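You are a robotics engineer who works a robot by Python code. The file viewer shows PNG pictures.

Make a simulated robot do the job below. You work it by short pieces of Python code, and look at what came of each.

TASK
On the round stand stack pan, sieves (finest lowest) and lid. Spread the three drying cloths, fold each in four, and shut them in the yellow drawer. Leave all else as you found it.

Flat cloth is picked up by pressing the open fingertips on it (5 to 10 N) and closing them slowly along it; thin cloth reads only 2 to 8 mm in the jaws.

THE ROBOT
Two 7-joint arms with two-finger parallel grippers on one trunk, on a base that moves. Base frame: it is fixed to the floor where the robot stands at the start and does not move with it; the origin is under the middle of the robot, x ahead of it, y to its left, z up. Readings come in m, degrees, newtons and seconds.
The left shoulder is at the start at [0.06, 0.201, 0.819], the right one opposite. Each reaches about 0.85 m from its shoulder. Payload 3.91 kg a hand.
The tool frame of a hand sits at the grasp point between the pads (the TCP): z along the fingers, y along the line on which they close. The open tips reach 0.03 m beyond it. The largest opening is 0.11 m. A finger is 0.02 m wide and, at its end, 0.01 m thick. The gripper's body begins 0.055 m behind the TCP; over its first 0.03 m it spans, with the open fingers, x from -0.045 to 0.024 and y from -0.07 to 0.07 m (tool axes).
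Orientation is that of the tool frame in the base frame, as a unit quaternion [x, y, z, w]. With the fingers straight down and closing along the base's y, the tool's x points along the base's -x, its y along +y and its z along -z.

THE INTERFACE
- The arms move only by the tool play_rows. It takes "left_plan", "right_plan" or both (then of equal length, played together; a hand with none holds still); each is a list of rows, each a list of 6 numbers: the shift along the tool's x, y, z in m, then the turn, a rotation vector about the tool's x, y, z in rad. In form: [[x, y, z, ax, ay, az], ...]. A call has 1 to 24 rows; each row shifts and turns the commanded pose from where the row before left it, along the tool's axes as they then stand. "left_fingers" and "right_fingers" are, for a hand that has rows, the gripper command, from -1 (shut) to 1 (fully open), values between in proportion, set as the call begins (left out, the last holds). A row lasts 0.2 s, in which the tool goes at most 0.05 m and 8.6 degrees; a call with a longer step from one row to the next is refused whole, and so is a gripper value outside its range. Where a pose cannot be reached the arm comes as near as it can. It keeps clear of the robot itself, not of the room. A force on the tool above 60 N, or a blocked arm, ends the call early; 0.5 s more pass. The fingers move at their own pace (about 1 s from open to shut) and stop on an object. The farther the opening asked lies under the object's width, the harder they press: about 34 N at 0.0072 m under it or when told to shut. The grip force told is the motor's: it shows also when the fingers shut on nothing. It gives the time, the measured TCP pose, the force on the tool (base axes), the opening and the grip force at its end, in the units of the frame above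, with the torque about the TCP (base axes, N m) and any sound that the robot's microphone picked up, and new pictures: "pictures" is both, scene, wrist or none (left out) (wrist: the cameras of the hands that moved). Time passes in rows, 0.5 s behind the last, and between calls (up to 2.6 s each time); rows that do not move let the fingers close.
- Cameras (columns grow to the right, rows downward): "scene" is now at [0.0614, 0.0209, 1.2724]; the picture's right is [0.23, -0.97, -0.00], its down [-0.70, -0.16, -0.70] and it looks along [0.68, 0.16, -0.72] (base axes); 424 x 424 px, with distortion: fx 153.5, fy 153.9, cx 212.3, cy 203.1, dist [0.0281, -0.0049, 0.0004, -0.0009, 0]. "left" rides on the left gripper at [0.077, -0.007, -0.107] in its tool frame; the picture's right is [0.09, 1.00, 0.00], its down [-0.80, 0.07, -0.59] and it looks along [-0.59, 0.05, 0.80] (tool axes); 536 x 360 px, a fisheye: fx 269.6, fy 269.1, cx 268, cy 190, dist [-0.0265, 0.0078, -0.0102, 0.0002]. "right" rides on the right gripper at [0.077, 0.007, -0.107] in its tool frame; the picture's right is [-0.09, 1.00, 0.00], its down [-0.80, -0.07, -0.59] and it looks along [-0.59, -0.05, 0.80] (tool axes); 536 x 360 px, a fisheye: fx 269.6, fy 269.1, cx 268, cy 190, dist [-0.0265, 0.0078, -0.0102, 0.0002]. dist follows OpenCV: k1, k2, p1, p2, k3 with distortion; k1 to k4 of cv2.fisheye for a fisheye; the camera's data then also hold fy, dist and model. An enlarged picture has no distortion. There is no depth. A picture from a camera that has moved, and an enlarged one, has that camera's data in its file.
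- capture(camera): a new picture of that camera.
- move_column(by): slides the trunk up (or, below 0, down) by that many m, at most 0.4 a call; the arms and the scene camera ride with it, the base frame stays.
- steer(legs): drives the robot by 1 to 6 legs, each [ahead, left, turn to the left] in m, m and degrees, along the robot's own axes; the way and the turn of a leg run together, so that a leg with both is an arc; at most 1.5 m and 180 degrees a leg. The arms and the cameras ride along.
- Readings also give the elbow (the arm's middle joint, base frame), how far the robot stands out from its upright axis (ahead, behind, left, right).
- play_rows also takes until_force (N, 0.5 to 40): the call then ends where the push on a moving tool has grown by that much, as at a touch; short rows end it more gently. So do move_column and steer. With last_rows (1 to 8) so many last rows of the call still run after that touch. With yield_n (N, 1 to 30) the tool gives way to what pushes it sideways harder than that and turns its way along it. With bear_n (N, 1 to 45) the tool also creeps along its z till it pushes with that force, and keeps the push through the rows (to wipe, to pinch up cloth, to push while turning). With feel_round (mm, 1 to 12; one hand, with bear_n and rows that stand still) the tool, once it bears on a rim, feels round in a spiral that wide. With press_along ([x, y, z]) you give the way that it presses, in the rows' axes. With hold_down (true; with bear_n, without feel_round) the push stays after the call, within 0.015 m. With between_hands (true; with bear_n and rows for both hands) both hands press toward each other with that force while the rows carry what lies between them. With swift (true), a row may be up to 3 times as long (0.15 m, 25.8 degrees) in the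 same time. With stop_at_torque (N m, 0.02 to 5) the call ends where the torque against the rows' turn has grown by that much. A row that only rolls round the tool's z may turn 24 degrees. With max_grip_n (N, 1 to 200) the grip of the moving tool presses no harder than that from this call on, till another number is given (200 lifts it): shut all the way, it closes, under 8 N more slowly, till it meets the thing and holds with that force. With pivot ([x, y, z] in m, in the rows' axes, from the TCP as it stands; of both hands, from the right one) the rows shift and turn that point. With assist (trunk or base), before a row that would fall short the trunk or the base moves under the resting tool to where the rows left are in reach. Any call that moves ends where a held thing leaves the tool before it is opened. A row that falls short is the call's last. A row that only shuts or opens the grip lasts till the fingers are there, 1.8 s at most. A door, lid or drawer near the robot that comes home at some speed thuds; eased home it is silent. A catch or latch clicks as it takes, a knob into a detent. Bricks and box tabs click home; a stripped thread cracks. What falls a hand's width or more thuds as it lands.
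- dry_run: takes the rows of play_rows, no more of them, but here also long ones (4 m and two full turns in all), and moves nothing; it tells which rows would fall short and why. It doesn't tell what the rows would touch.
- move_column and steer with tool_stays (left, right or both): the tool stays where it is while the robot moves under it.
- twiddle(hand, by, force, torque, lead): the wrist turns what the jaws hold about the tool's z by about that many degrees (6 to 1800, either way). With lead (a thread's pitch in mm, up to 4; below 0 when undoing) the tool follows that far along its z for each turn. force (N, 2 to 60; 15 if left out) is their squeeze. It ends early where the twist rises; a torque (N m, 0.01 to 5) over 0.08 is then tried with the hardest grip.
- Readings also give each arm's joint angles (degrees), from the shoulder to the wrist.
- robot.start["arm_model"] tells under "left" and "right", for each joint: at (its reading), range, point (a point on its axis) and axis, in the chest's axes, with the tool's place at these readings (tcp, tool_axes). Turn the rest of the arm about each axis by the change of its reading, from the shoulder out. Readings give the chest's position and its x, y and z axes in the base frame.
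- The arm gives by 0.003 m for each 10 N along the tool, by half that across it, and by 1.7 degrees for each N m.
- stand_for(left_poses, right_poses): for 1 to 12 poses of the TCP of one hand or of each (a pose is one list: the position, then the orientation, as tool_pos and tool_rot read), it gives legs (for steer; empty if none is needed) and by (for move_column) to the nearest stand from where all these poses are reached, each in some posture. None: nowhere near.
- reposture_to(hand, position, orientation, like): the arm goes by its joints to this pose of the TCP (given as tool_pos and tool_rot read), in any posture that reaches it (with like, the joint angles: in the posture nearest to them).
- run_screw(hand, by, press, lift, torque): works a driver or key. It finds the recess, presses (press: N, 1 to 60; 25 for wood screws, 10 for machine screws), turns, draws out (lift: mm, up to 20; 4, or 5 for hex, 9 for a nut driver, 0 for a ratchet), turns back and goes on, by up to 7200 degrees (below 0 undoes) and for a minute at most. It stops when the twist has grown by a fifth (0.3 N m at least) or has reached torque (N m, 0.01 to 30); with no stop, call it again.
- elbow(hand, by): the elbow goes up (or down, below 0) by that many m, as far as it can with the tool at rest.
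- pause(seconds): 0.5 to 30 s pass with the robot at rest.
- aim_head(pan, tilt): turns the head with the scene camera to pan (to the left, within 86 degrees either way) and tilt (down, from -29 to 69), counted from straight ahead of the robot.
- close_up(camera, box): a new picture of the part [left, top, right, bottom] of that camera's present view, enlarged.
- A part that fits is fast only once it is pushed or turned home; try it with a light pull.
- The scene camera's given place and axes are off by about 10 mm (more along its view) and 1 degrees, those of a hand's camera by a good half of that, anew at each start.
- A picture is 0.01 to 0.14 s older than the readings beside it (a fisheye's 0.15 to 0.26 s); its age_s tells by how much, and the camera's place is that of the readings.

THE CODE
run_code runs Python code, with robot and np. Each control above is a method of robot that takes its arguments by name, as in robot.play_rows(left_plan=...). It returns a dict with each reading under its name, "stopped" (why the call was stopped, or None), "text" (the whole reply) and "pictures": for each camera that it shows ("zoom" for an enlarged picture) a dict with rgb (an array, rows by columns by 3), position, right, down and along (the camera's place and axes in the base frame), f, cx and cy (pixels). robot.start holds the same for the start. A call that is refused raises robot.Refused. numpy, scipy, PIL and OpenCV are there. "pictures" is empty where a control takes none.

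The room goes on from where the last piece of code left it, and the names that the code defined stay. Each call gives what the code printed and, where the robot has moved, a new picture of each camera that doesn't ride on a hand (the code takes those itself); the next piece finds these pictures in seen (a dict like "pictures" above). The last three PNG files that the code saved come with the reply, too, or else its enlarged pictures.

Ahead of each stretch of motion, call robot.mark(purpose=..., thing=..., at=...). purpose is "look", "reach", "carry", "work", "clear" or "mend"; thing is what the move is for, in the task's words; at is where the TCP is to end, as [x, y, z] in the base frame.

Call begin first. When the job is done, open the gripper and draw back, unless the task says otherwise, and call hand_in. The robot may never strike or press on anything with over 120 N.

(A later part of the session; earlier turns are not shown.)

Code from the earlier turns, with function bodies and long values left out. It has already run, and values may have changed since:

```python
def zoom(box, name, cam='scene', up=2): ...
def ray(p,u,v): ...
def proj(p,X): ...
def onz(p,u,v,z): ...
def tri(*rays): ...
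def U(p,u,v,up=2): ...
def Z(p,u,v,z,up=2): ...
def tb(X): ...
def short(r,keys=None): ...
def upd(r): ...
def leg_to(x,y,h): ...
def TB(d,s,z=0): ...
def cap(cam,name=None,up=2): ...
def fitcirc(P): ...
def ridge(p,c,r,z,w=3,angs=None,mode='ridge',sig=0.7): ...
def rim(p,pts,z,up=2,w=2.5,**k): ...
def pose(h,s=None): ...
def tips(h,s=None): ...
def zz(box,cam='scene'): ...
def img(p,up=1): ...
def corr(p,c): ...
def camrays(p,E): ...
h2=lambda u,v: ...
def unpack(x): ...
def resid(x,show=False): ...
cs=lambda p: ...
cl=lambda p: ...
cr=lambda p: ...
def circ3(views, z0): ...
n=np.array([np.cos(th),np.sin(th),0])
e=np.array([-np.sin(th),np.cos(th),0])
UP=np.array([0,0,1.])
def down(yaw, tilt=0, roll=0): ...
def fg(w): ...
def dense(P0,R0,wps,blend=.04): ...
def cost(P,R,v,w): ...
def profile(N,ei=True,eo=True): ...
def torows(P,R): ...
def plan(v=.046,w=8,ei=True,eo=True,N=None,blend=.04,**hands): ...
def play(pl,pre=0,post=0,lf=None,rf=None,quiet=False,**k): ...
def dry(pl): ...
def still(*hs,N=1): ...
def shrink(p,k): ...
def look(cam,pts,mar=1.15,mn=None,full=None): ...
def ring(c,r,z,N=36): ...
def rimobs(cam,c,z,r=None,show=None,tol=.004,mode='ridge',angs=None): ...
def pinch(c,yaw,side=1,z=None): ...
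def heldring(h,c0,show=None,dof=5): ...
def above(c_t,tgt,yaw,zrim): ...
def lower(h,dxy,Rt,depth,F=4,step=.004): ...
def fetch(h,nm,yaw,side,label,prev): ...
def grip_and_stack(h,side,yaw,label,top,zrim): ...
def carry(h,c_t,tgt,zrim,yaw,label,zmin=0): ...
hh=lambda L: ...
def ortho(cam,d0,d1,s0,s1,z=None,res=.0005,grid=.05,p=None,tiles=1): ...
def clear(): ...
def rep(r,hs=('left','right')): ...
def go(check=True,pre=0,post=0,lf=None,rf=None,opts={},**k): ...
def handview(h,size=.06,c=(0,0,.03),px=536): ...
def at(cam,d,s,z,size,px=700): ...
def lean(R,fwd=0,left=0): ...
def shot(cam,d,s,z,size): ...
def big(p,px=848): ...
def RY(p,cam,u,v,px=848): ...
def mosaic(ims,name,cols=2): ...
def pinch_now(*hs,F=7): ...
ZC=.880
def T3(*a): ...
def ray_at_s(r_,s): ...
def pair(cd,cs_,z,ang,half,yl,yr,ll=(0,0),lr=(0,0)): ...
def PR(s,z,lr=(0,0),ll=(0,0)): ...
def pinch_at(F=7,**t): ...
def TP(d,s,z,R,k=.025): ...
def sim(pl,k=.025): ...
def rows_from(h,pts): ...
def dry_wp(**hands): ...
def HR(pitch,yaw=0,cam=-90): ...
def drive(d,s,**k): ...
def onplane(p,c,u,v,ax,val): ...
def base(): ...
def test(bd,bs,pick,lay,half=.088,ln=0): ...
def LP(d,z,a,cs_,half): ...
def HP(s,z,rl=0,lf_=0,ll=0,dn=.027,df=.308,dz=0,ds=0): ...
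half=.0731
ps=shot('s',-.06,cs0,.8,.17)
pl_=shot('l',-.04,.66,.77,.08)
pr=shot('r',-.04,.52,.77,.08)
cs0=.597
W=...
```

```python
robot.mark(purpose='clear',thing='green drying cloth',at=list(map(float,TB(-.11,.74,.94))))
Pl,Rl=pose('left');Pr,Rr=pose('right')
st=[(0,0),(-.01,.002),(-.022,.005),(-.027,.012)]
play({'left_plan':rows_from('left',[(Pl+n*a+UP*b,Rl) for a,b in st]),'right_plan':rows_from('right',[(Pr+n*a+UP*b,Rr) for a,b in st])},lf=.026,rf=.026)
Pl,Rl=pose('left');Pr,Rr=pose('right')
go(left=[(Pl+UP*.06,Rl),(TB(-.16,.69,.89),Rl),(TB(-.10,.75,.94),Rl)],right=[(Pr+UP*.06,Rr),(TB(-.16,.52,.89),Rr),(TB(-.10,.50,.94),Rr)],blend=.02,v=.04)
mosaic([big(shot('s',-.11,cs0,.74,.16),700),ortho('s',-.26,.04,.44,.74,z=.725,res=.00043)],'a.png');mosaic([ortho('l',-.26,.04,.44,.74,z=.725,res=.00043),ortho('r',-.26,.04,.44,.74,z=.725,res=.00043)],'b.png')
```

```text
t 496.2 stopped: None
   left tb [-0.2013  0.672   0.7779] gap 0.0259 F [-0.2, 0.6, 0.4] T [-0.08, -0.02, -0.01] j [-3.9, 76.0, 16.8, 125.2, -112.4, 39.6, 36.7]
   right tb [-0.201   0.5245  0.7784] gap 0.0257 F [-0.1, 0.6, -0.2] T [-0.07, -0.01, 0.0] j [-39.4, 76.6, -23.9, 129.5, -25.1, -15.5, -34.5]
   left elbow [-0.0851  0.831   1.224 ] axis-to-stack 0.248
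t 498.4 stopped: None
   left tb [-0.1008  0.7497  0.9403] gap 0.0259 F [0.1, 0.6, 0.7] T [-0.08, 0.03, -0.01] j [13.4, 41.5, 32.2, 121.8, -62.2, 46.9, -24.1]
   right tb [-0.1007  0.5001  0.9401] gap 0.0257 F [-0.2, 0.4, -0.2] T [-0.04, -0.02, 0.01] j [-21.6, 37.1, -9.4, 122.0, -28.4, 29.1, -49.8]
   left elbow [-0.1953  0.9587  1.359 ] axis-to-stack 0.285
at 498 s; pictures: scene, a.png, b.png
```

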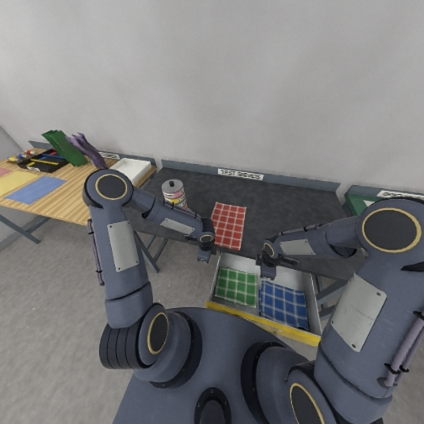

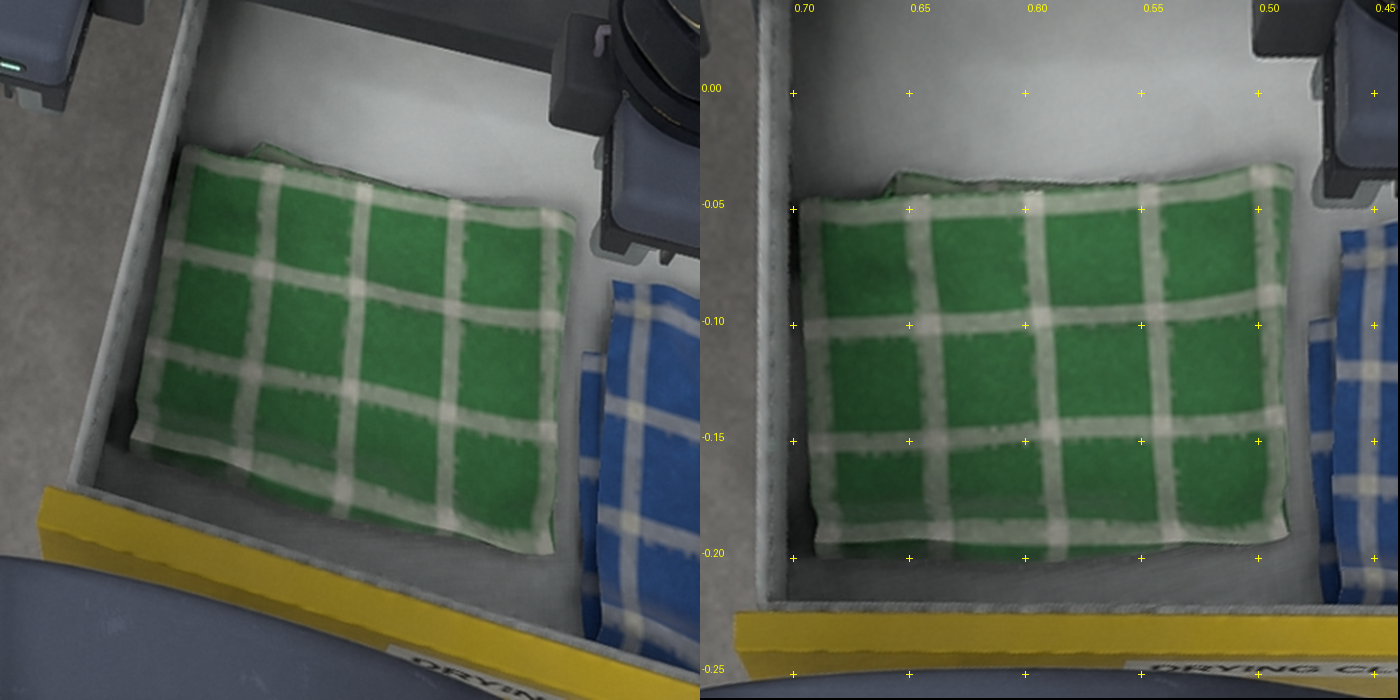

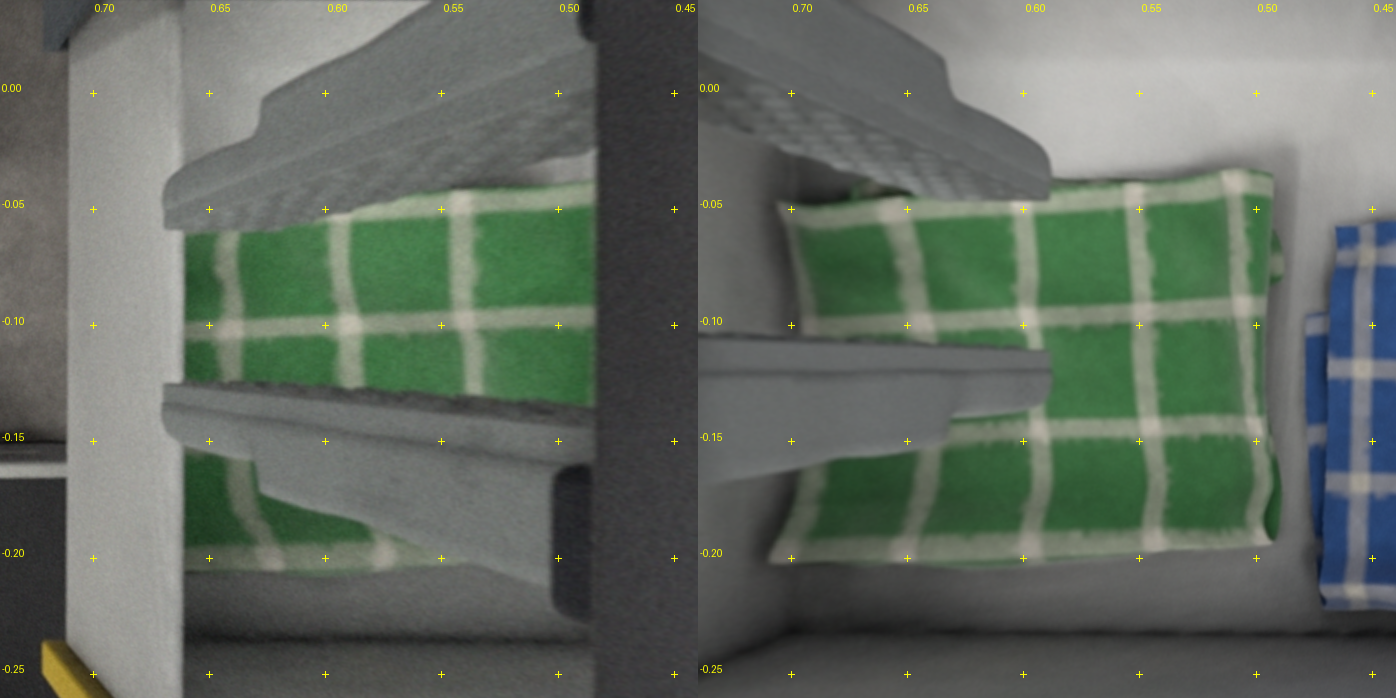

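```python
robot.mark(purpose='reach',thing='red drying cloth',at=list(map(float,TB(.172,.793,ZC))))
L=[(TB(.10,.785,.94),down(-90)),(TB(.168,.793,.918),down(-90)),(TB(.172,.793,ZC+.009),down(-90))];Rr_=[(TB(.10,.62,.94),down(90)),(TB(.168,.64,.918),down(90)),(TB(.172,.641,ZC+.009),down(90))]
go(left=L,right=Rr_,lf=.05,rf=.05,blend=.025,post=1)
mosaic([ortho('l',.0,.34,.73,.86,res=.0004,grid=.02),ortho('l',.10,.25,.73,.86,res=.00022,grid=.02),ortho('r',.10,.25,.57,.70,res=.00022,grid=.02)],'b.png',3)
```

```text
t 500.7 stopped: None
   left tb [0.1733 0.7938 0.8889] gap 0.05 F [-0.2, 0.7, 0.8] T [-0.1, -0.02, 0.0] j [10.7, 73.5, 30.9, 52.1, -55.1, 69.0, -65.3]
   right tb [0.1733 0.6412 0.8889] gap 0.0497 F [-0.2, 0.7, 0.2] T [-0.09, -0.03, 0.01] j [-18.5, 83.9, -1.2, 34.9, -19.5, 68.6, -62.6]
   left elbow [-0.0947  0.9131  1.208 ] axis-to-stack 0.12
at 501 s; pictures: scene, b.png
```

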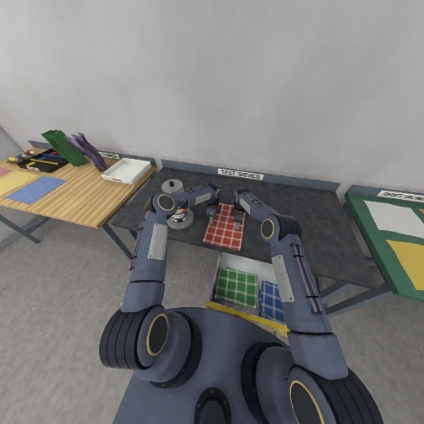

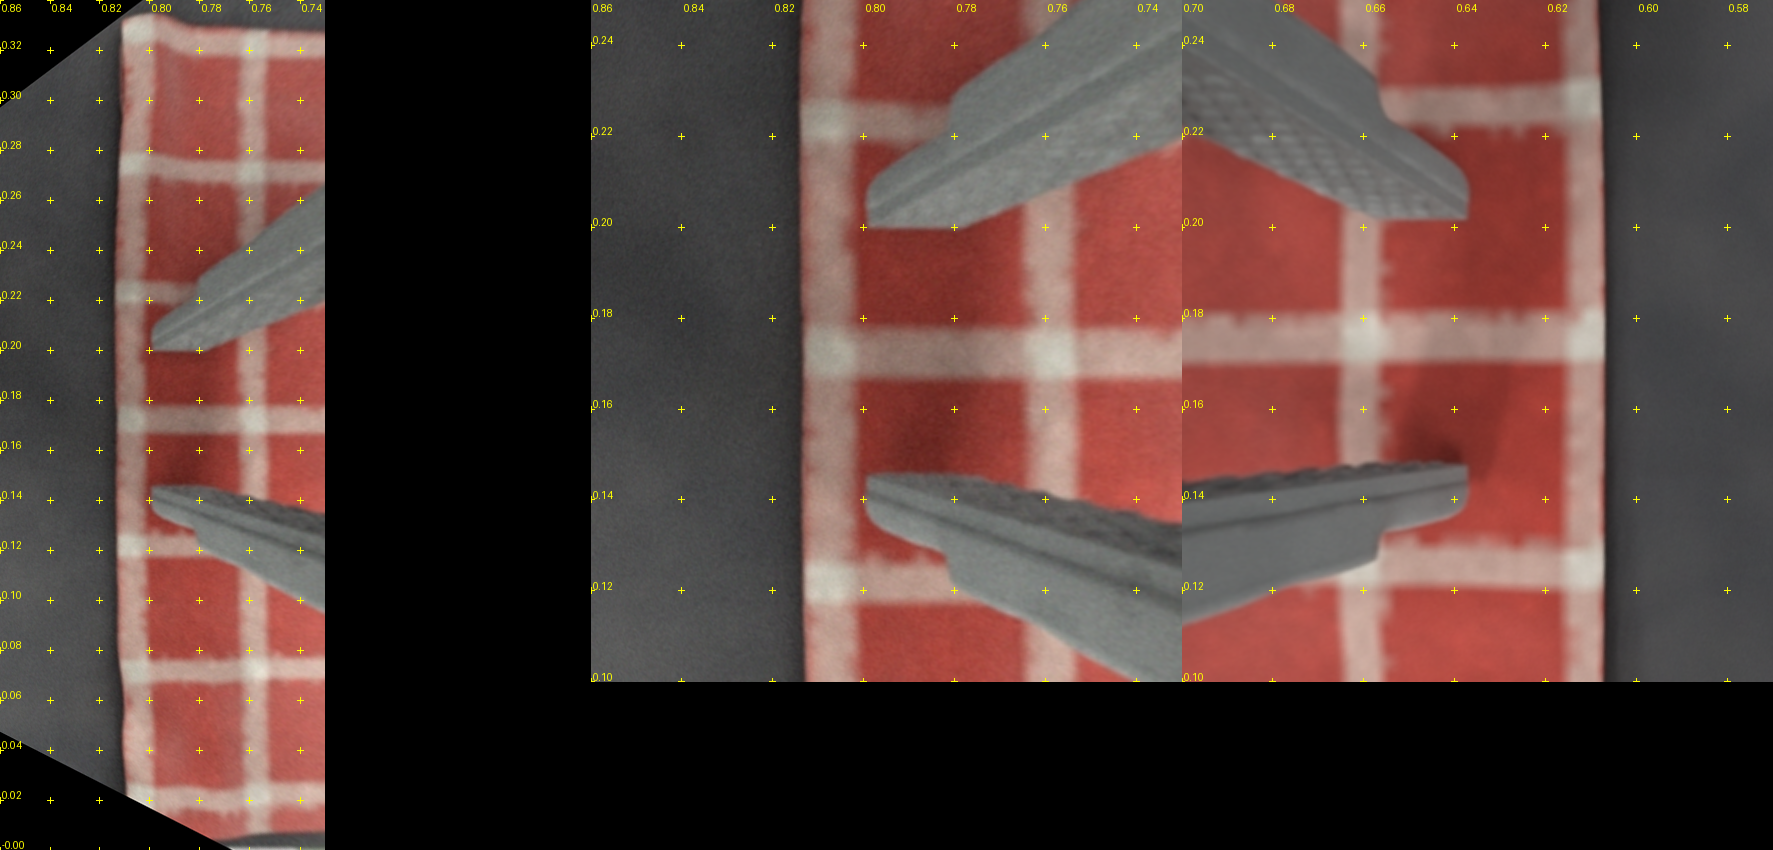

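```python
pinch_at(F=8,left=(.1695,.7905),right=(.172,.641))
mosaic([handview('left',.035,px=600),handview('right',.06,px=600),big(shot('s',.17,.71,.86,.16),600)],'a.png',3)
```

```text
touch z [0.8814, 0.8816] [[-1.1, 1.8, 8.5], [0.1, -0.8, 9.4]] None
t 507.1 stopped: None
   left tb [0.1693 0.7897 0.8815] gap 0.0041 F [-1.5, -0.8, 9.3] T [-0.03, 0.03, -0.01] j [10.8, 73.9, 30.4, 53.1, -55.0, 67.6, -64.4]
   right tb [0.172  0.6418 0.8817] gap 0.0038 F [0.2, 1.9, 7.2] T [-0.04, 0.02, 0.02] j [-18.1, 84.5, -1.1, 35.2, -19.4, 67.4, -62.5]
   left elbow [-0.0938  0.9133  1.206 ] axis-to-stack 0.122
at 507 s; pictures: scene, a.png
```

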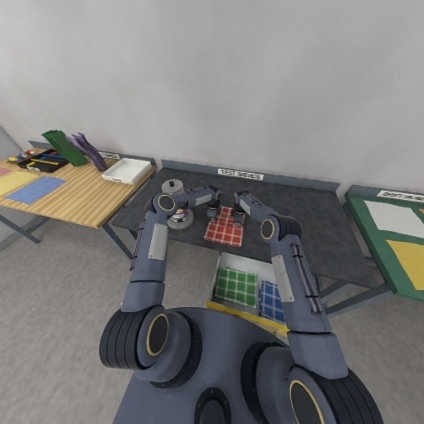

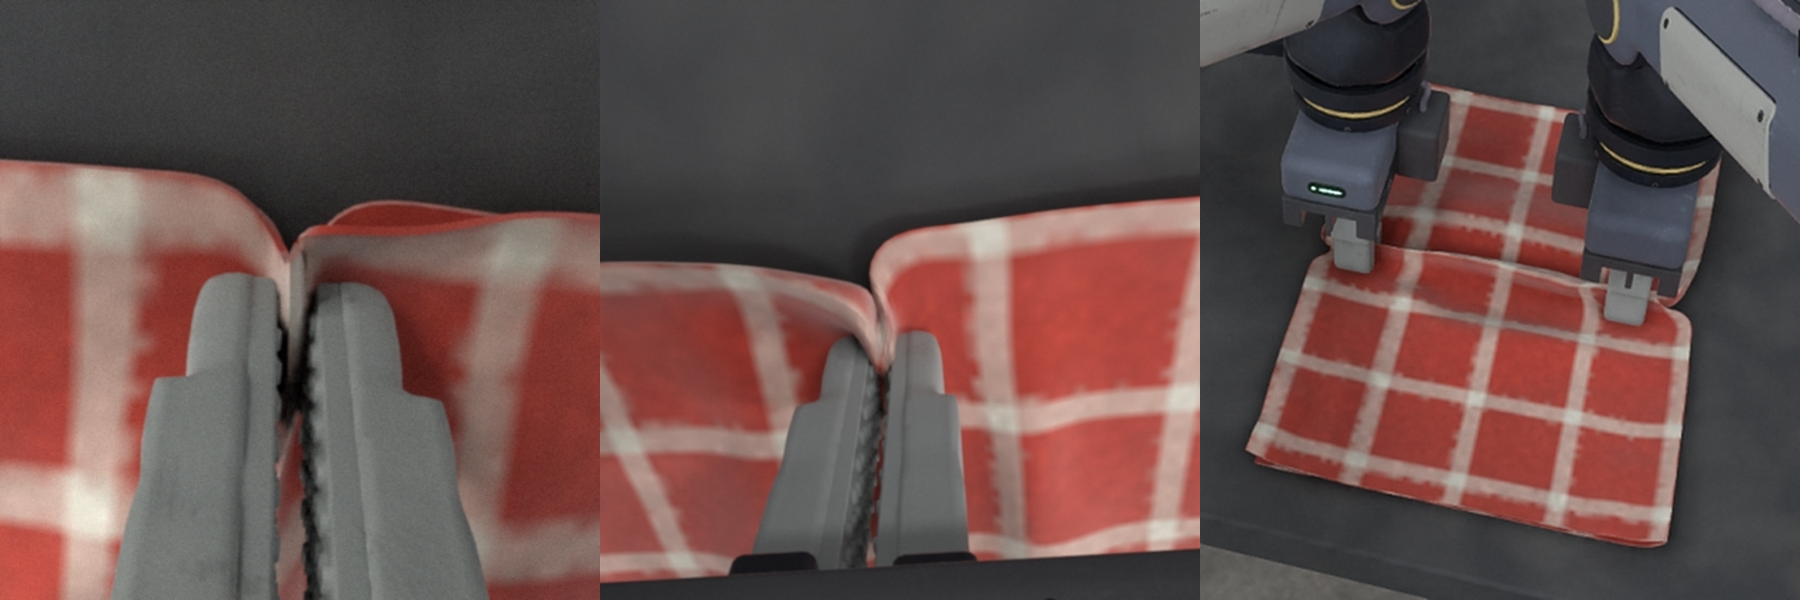

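```python
half=.074;cs0=.374
W=[pair(.1706,.7157,.93,1,half,-91,89),pair(.16,.712,1.02,0,half,-90,90),pair(.11,.68,1.07,0,half,-90,90)]
W1=[pair(-.04,.42,1.07,0,half,-90,90),pair(-.06,cs0,1.035,0,half,-90,90),pair(-.058,cs0,.97,0,half,-90,90),pair(-.03,cs0,.925,0,half,-90,90)]
W2=[LP(-.023,.905,12,cs0,half),LP(-.03,.89,15,cs0,half),LP(-.052,.872,15,cs0,half),LP(-.112,.826,8,cs0,half),LP(-.176,.78,0,cs0,half),LP(-.203,.792,0,cs0,half),LP(-.2,.86,0,cs0,half)]
dry_wp(left=[w[0] for w in W+W1+W2],right=[w[1] for w in W+W1+W2])
```

```text
every row is in reach
at 507 s; pictures: scene
```

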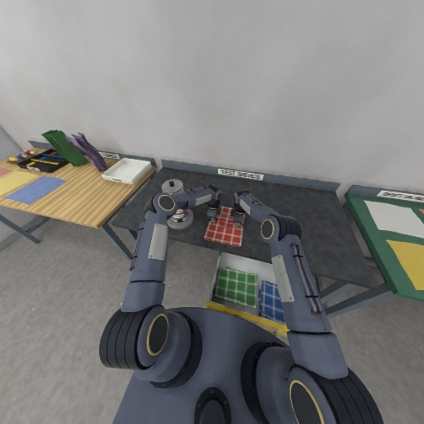

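```python
robot.mark(purpose='work',thing='fold the red drying cloth in four',at=list(map(float,W[-1][0][0])))
go(left=[w[0] for w in W],right=[w[1] for w in W],v=.03,blend=.03,post=1)
mosaic([big(shot('s',.11,.68,.97,.15),600),handview('left',.08,c=(0,0,.1),px=600),handview('right',.08,c=(0,0,.1),px=600)],'a.png',3)
```

```text
t 509.4 stopped: None
   left tb [0.11   0.7533 1.0664] gap 0.0041 F [-0.1, -0.6, 0.4] T [-0.03, 0.02, -0.01] j [6.1, 51.5, 36.2, 67.8, -47.5, 80.1, -56.4]
   right tb [0.1108 0.6064 1.0658] gap 0.0038 F [0.0, 1.5, -0.5] T [-0.08, -0.03, 0.0] j [-23.1, 55.4, -0.4, 58.9, -18.9, 75.0, -60.2]
   left elbow [-0.1505  0.9222  1.326 ] axis-to-stack 0.192
at 511 s; pictures: scene, a.png
```

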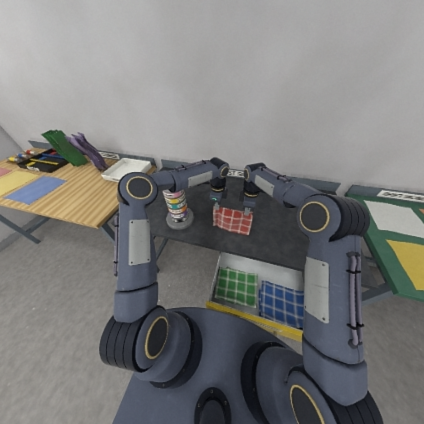

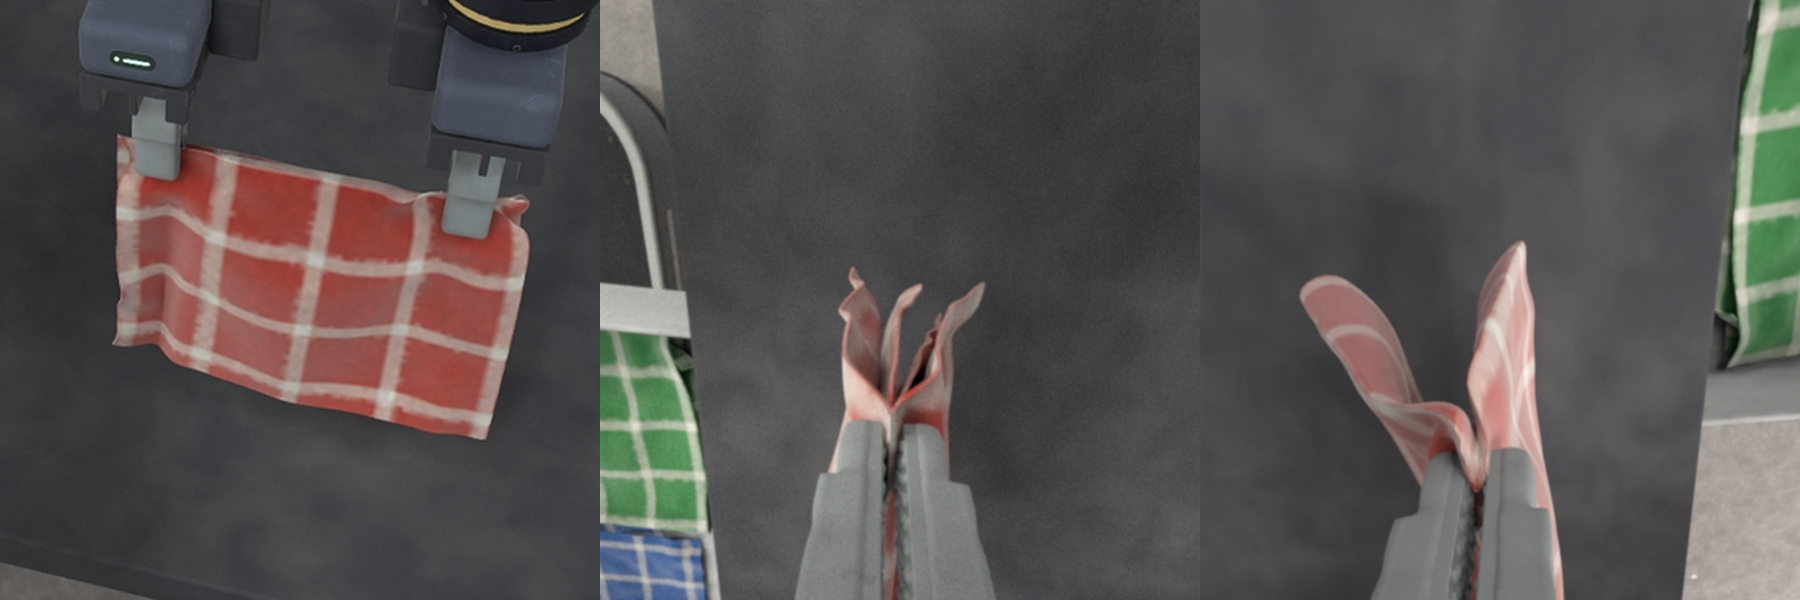

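```python
robot.mark(purpose='carry',thing='red drying cloth',at=list(map(float,TB(-.176,cs0+half,.78))))
W1=[pair(-.045,.43,1.07,0,half,-90,90),pair(-.073,cs0,1.035,0,half,-90,90),pair(-.07,cs0,.975,0,half,-90,90),pair(-.03,cs0,.928,0,half,-90,90)]
go(left=[w[0] for w in W1],right=[w[1] for w in W1],v=.032,blend=.02,post=2)
ps=shot('s',-.06,cs0,.8,.17);pl_=shot('l',-.04,.44,.77,.08);pr=shot('r',-.04,.29,.77,.08)
mosaic([big(ps,800),big(pl_,800)],'a.png');mosaic([big(pr,800),ortho('s',-.26,.04,.24,.72,z=.725,res=.0006)],'b.png')
```

```text
t 516.3 stopped: None
   left tb [-0.0294  0.448   0.9271] gap 0.0041 F [-0.7, -1.2, 0.4] T [-0.17, 0.0, -0.01] j [-25.7, 75.8, 31.5, 70.3, -52.8, 65.1, -17.2]
   right tb [-0.0299  0.299   0.9279] gap 0.0038 F [0.5, 2.3, 0.1] T [0.01, -0.01, 0.01] j [10.1, 34.9, -9.3, 105.9, -23.9, 35.6, -88.0]
   left elbow [-0.1155  0.7187  1.265 ] axis-to-stack 0.354
at 517 s; pictures: scene, a.png, b.png
```

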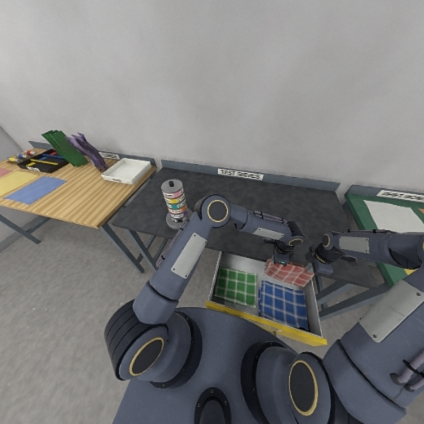

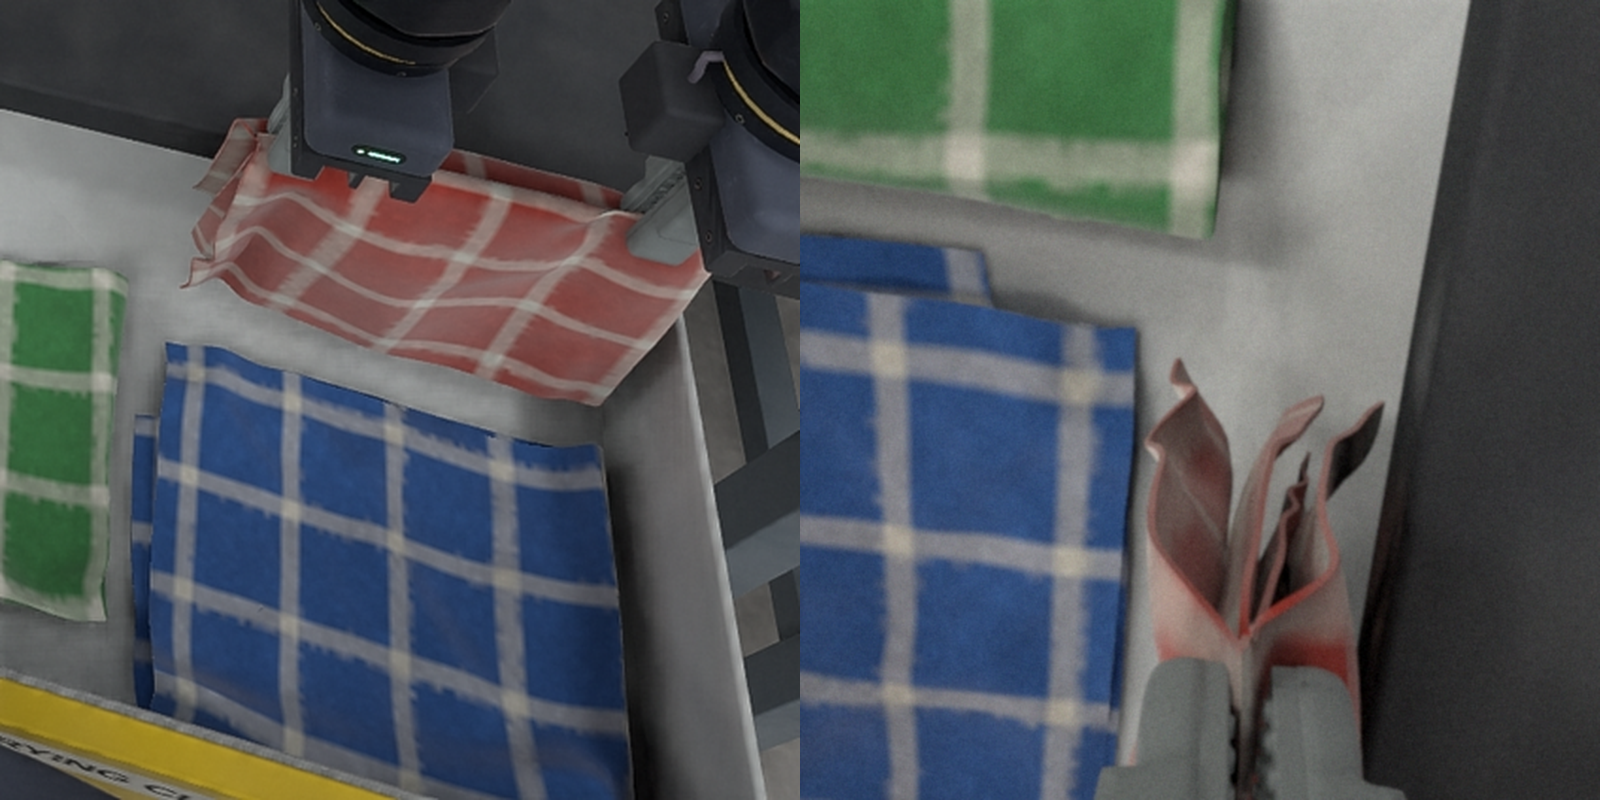

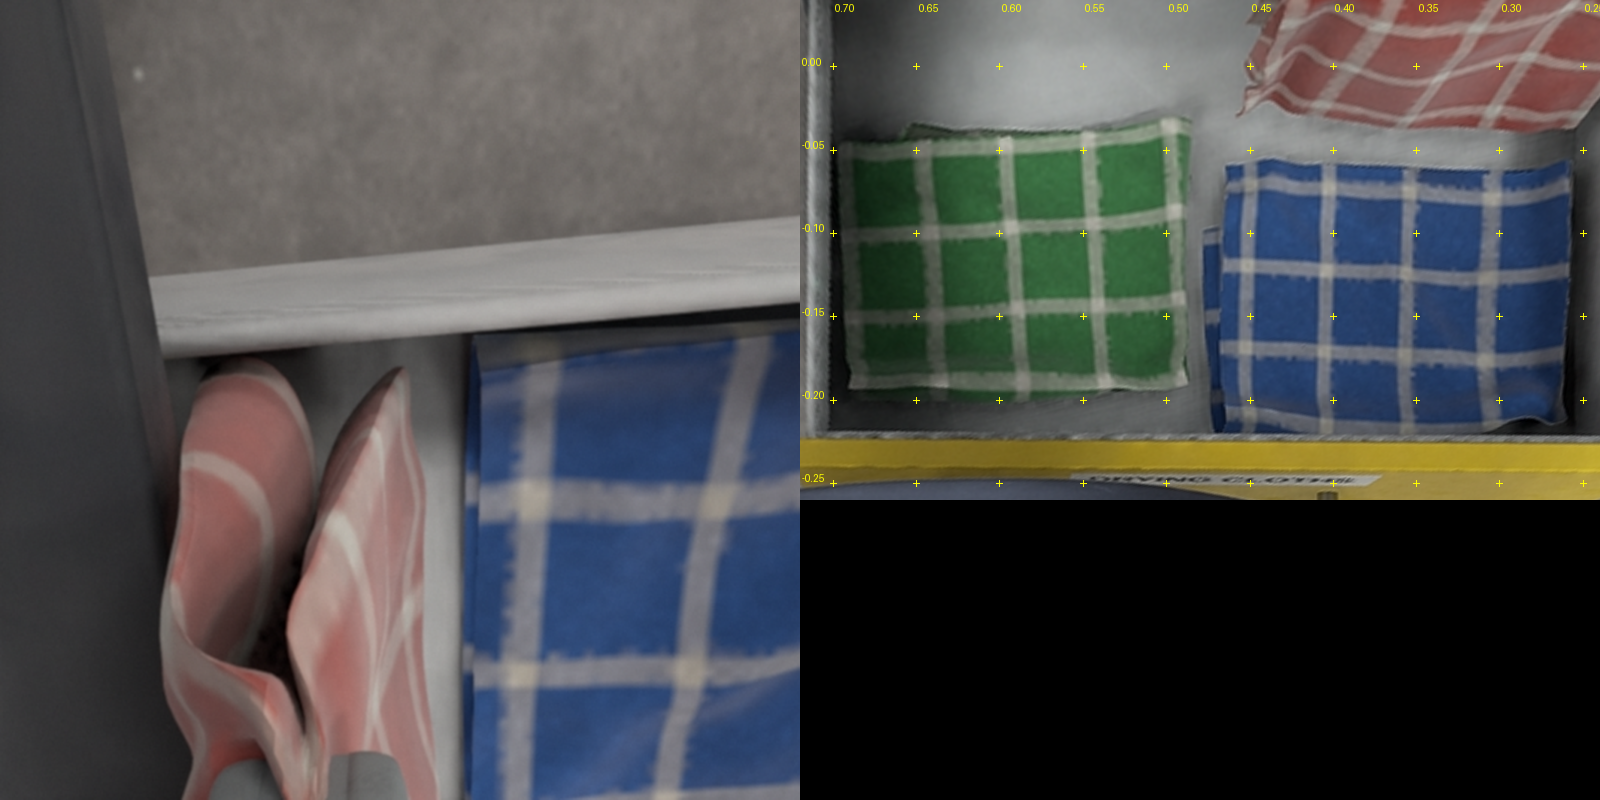

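```python
cs0=.377;half=.0735
W2=[LP(-.023,.905,12,cs0,half),LP(-.03,.889,15,cs0,half),LP(-.052,.872,15,cs0,half),LP(-.112,.826,8,cs0,half),LP(-.174,.778,0,cs0,half)]
go(left=[w[0] for w in W2],right=[w[1] for w in W2],v=.022,w=6,blend=.012,post=1)
mosaic([ortho('s',-.26,.04,.22,.52,z=.735,res=.00043),handview('left',.12,c=(0,0,.04),px=700)],'a.png');mosaic([handview('right',.12,c=(0,0,.04),px=700),big(shot('s',-.11,cs0,.74,.15),700)],'b.png')
```

```text
t 519.7 stopped: None
   left tb [-0.1752  0.4505  0.7782] gap 0.0038 F [0.0, -0.5, 0.5] T [-0.09, 0.03, -0.01] j [-35.1, 86.8, 20.7, 89.0, -66.4, 40.4, 12.6]
   right tb [-0.1744  0.3035  0.7786] gap 0.0038 F [0.3, 1.4, -0.1] T [-0.05, -0.02, 0.01] j [9.3, 57.6, -28.3, 125.3, -31.3, -9.5, -81.6]
   left elbow [-0.1332  0.6475  1.222 ] axis-to-stack 0.402
at 520 s; pictures: scene, a.png, b.png
```

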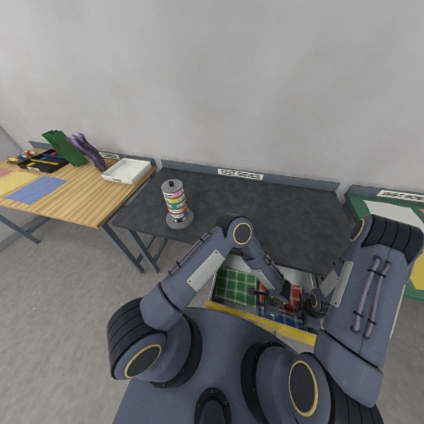

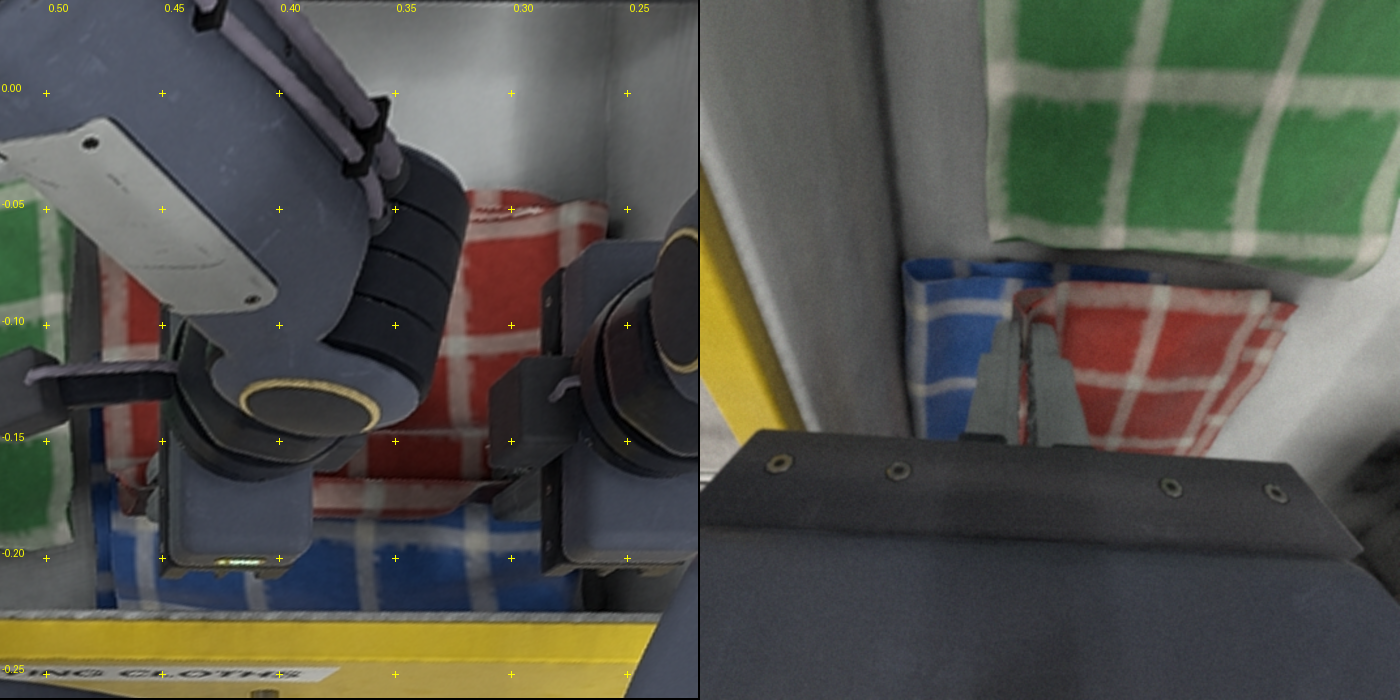

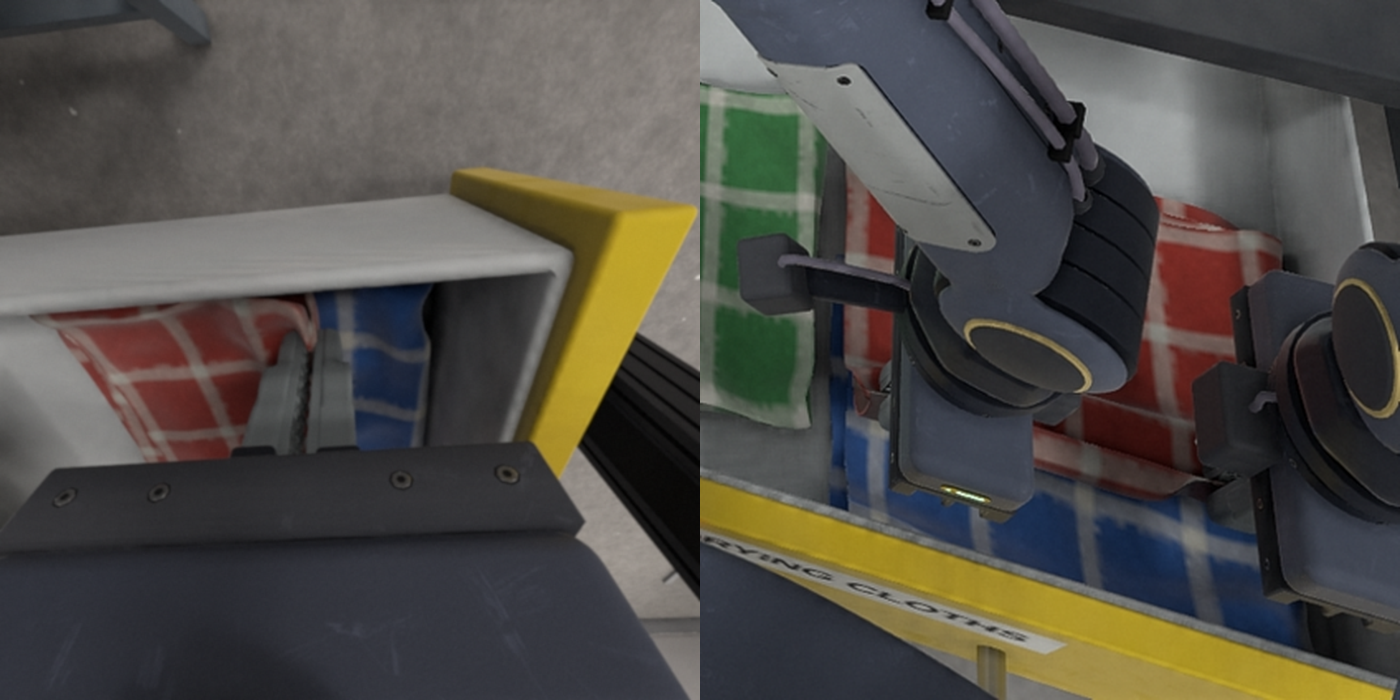

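```python
robot.mark(purpose='clear',thing='red drying cloth',at=list(map(float,TB(-.08,.72,1.0))))
Pl,Rl=pose('left');Pr,Rr=pose('right')
st=[(0,0),(-.007,.002),(-.015,.006),(-.018,.014)]
play({'left_plan':rows_from('left',[(Pl+n*a+UP*b,Rl) for a,b in st]),'right_plan':rows_from('right',[(Pr+n*a+UP*b,Rr) for a,b in st])},lf=.028,rf=.028)
Pl,Rl=pose('left');Pr,Rr=pose('right')
go(left=[(Pl+UP*.06,Rl),(TB(-.15,.50,.91),Rl),(TB(-.08,.74,1.0),Rl)],right=[(Pr+UP*.06,Rr),(TB(-.16,.29,.9),Rr),(TB(-.08,.27,.97),Rr)],blend=.02,v=.04)
mosaic([big(shot('s',-.11,.47,.74,.24),800),ortho('s',-.26,.04,.23,.73,z=.73,res=.0005)],'a.png');mosaic([big(shot('l',-.12,.45,.74,.14),800),big(shot('r',-.12,.37,.74,.14),800)],'b.png')
```

```text
t 521.9 stopped: None
   left tb [-0.1925  0.4506  0.7924] gap 0.0278 F [0.2, 0.3, 0.7] T [-0.04, 0.04, 0.0] j [-36.9, 84.9, 21.1, 92.1, -66.2, 40.1, 15.6]
   right tb [-0.1924  0.3031  0.7925] gap 0.0278 F [-0.4, 0.1, -0.1] T [-0.01, -0.04, 0.0] j [10.0, 55.2, -29.0, 129.2, -27.3, -11.2, -87.6]
   left elbow [-0.1405  0.6437  1.238 ] axis-to-stack 0.414
t 525.3 stopped: None
   left tb [-0.0804  0.7412  0.9976] gap 0.0278 F [0.3, 0.7, 0.4] T [-0.09, 0.05, 0.0] j [11.3, 35.4, 35.5, 116.1, -50.0, 54.5, -33.2]
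   right tb [-0.0801  0.2703  0.9703] gap 0.0278 F [0.0, 0.3, 0.1] T [-0.04, 0.01, 0.0] j [10.2, 23.6, -13.7, 113.1, -21.9, 38.1, -95.1]
   left elbow [-0.2218  0.9533  1.385 ] axis-to-stack 0.283
at 525 s; pictures: scene, a.png, b.png
```

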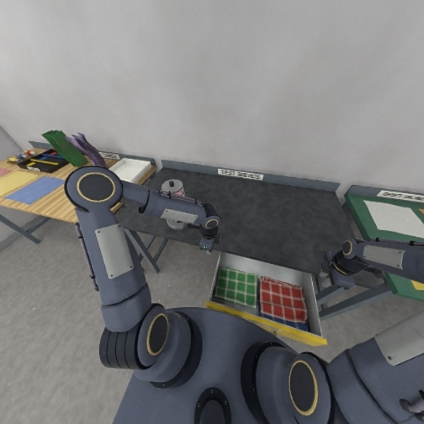

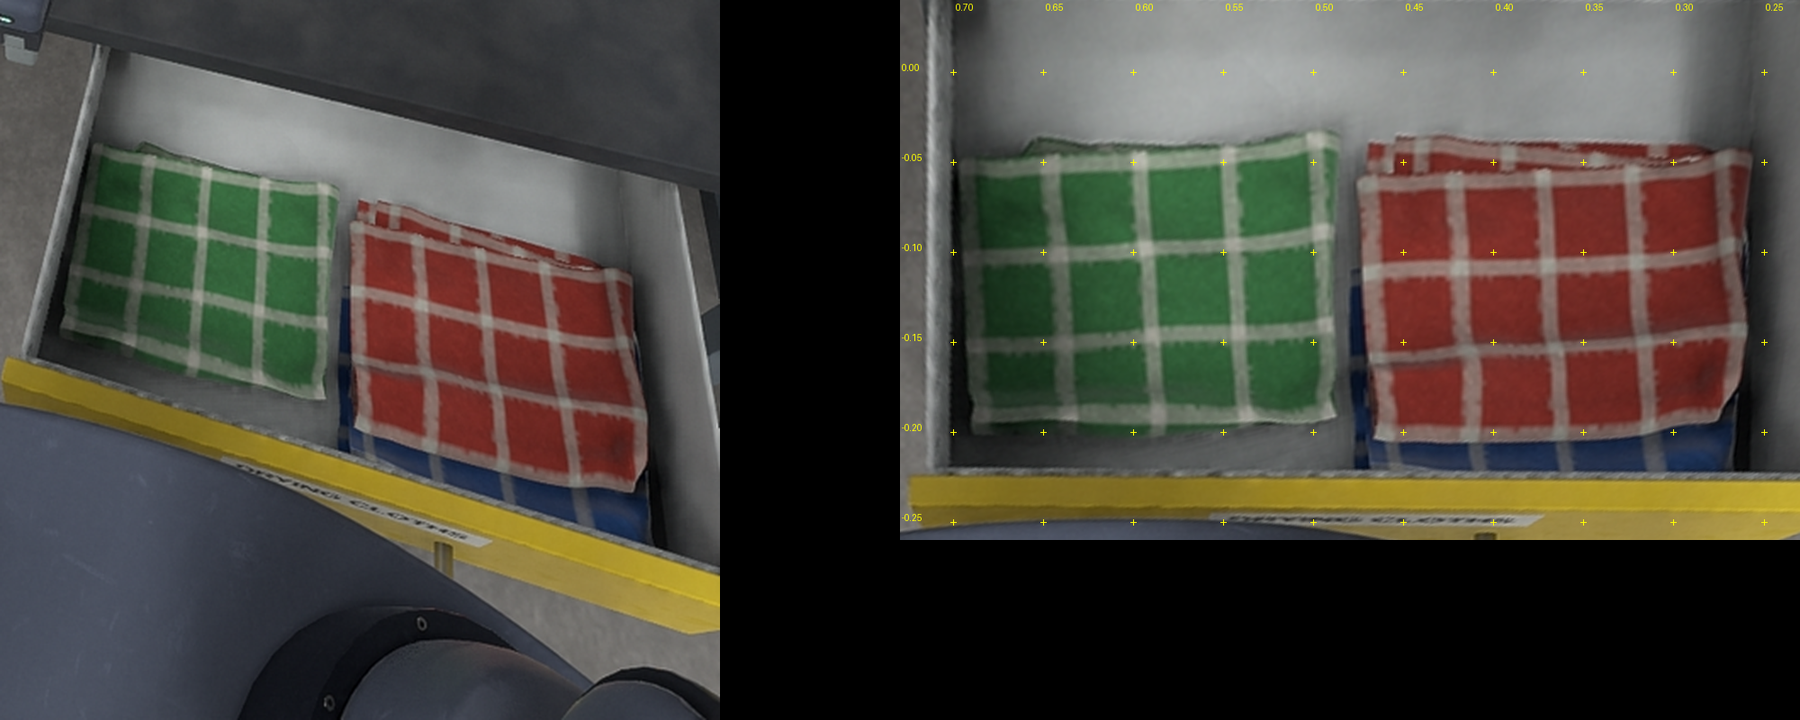

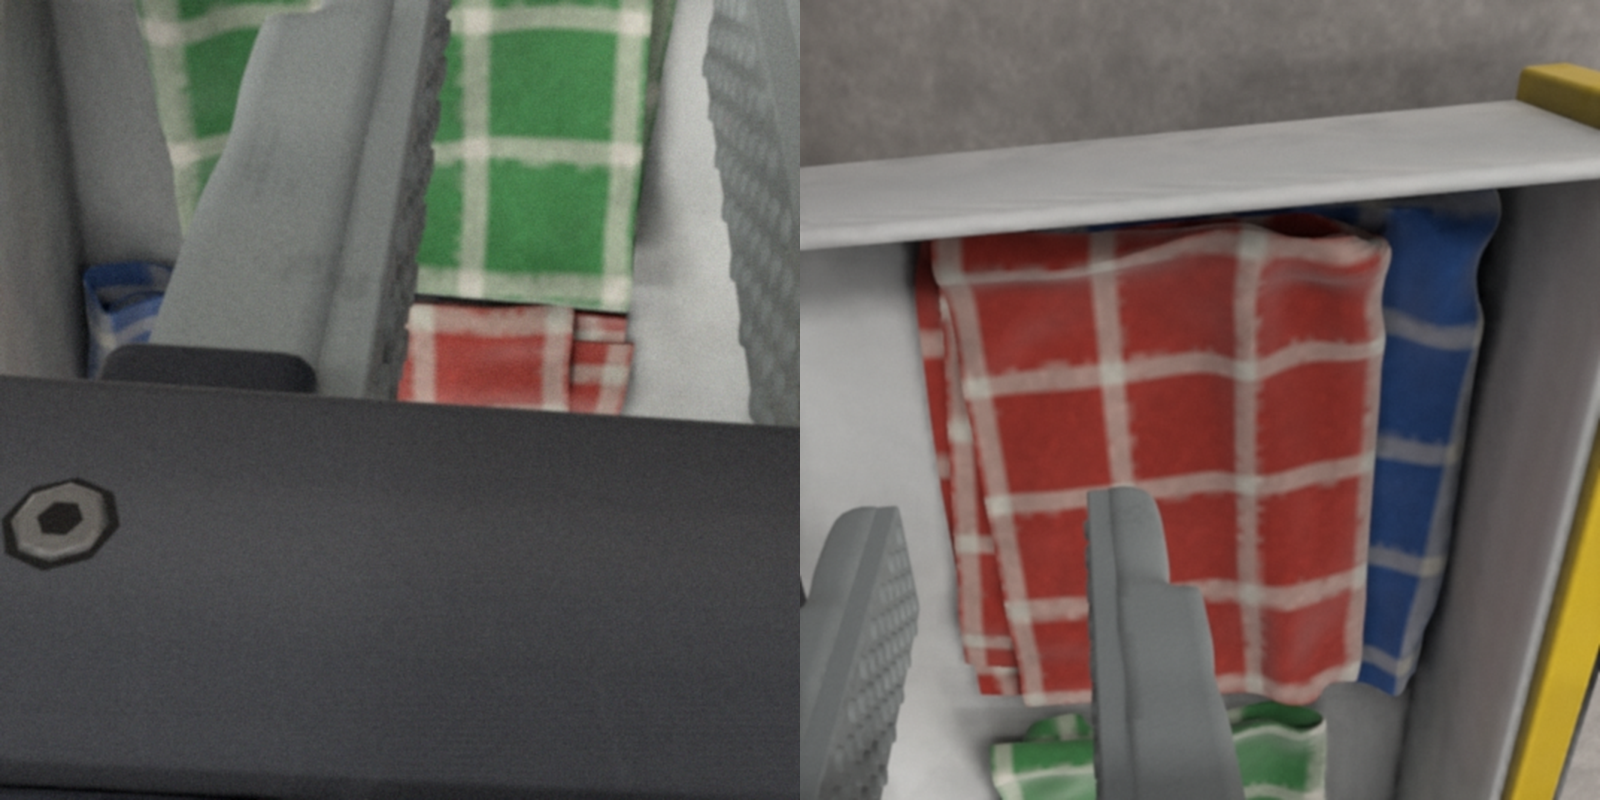

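```python
ps=shot('s',-.14,.37,.75,.13);pr=shot('r',-.12,.37,.74,.14)
mosaic([big(ps,800),big(pr,800)],'a.png')
b0=base()
for bd,bs in((-.73,.62),(-.73,.70),(-.76,.62),(-.76,.68)):
  for cam in(90,-90):
    off=n*(b0[0]-bd)+e*(b0[1]-bs)
    w=[(TB(-.33,.47,.88)+off,HR(70,0,cam)),(TB(-.325,.478,.775)+off,HR(48,0,cam)),(TB(-.302,.479,.75)+off,HR(42,0,cam)),(TB(-.2,.479,.747)+off,HR(35,0,cam)),(TB(-.038,.479,.746)+off,HR(32,0,cam)),(TB(-.12,.479,.80)+off,HR(32,0,cam))]
    print(bd,bs,cam,robot.dry_run(right_plan=rows_from('right',w))['text'][:170])
```

```text
-0.73 0.62 90 every row is in reach
-0.73 0.62 -90 right hand would fall short: row 2, 3, 4, 5, 6 (row 2: joint 5 at its end (1 is at the shoulder); short by 0.015 m and 3.0 degrees; another posture of the arm reaches the
-0.73 0.7 90 every row is in reach
-0.73 0.7 -90 right hand would fall short: row 2, 3, 4, 5, 6 (row 2: joint 5 at its end (1 is at the shoulder); short by 0.029 m and 6.0 degrees; another posture of the arm reaches the
-0.76 0.62 90 every row is in reach
-0.76 0.62 -90 right hand would fall short: row 2, 3, 4, 5, 6 (row 2: joint 5 at its end (1 is at the shoulder); short by 0.008 m and 2.0 degrees; another posture of the arm reaches the
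-0.76 0.68 90 every row is in reach
-0.76 0.68 -90 right hand would fall short: row 2, 3, 4, 5, 6 (row 2: joint 5 at its end (1 is at the shoulder); short by 0.021 m and 4.0 degrees; another posture of the arm reaches the
at 525 s; pictures: scene, a.png
```

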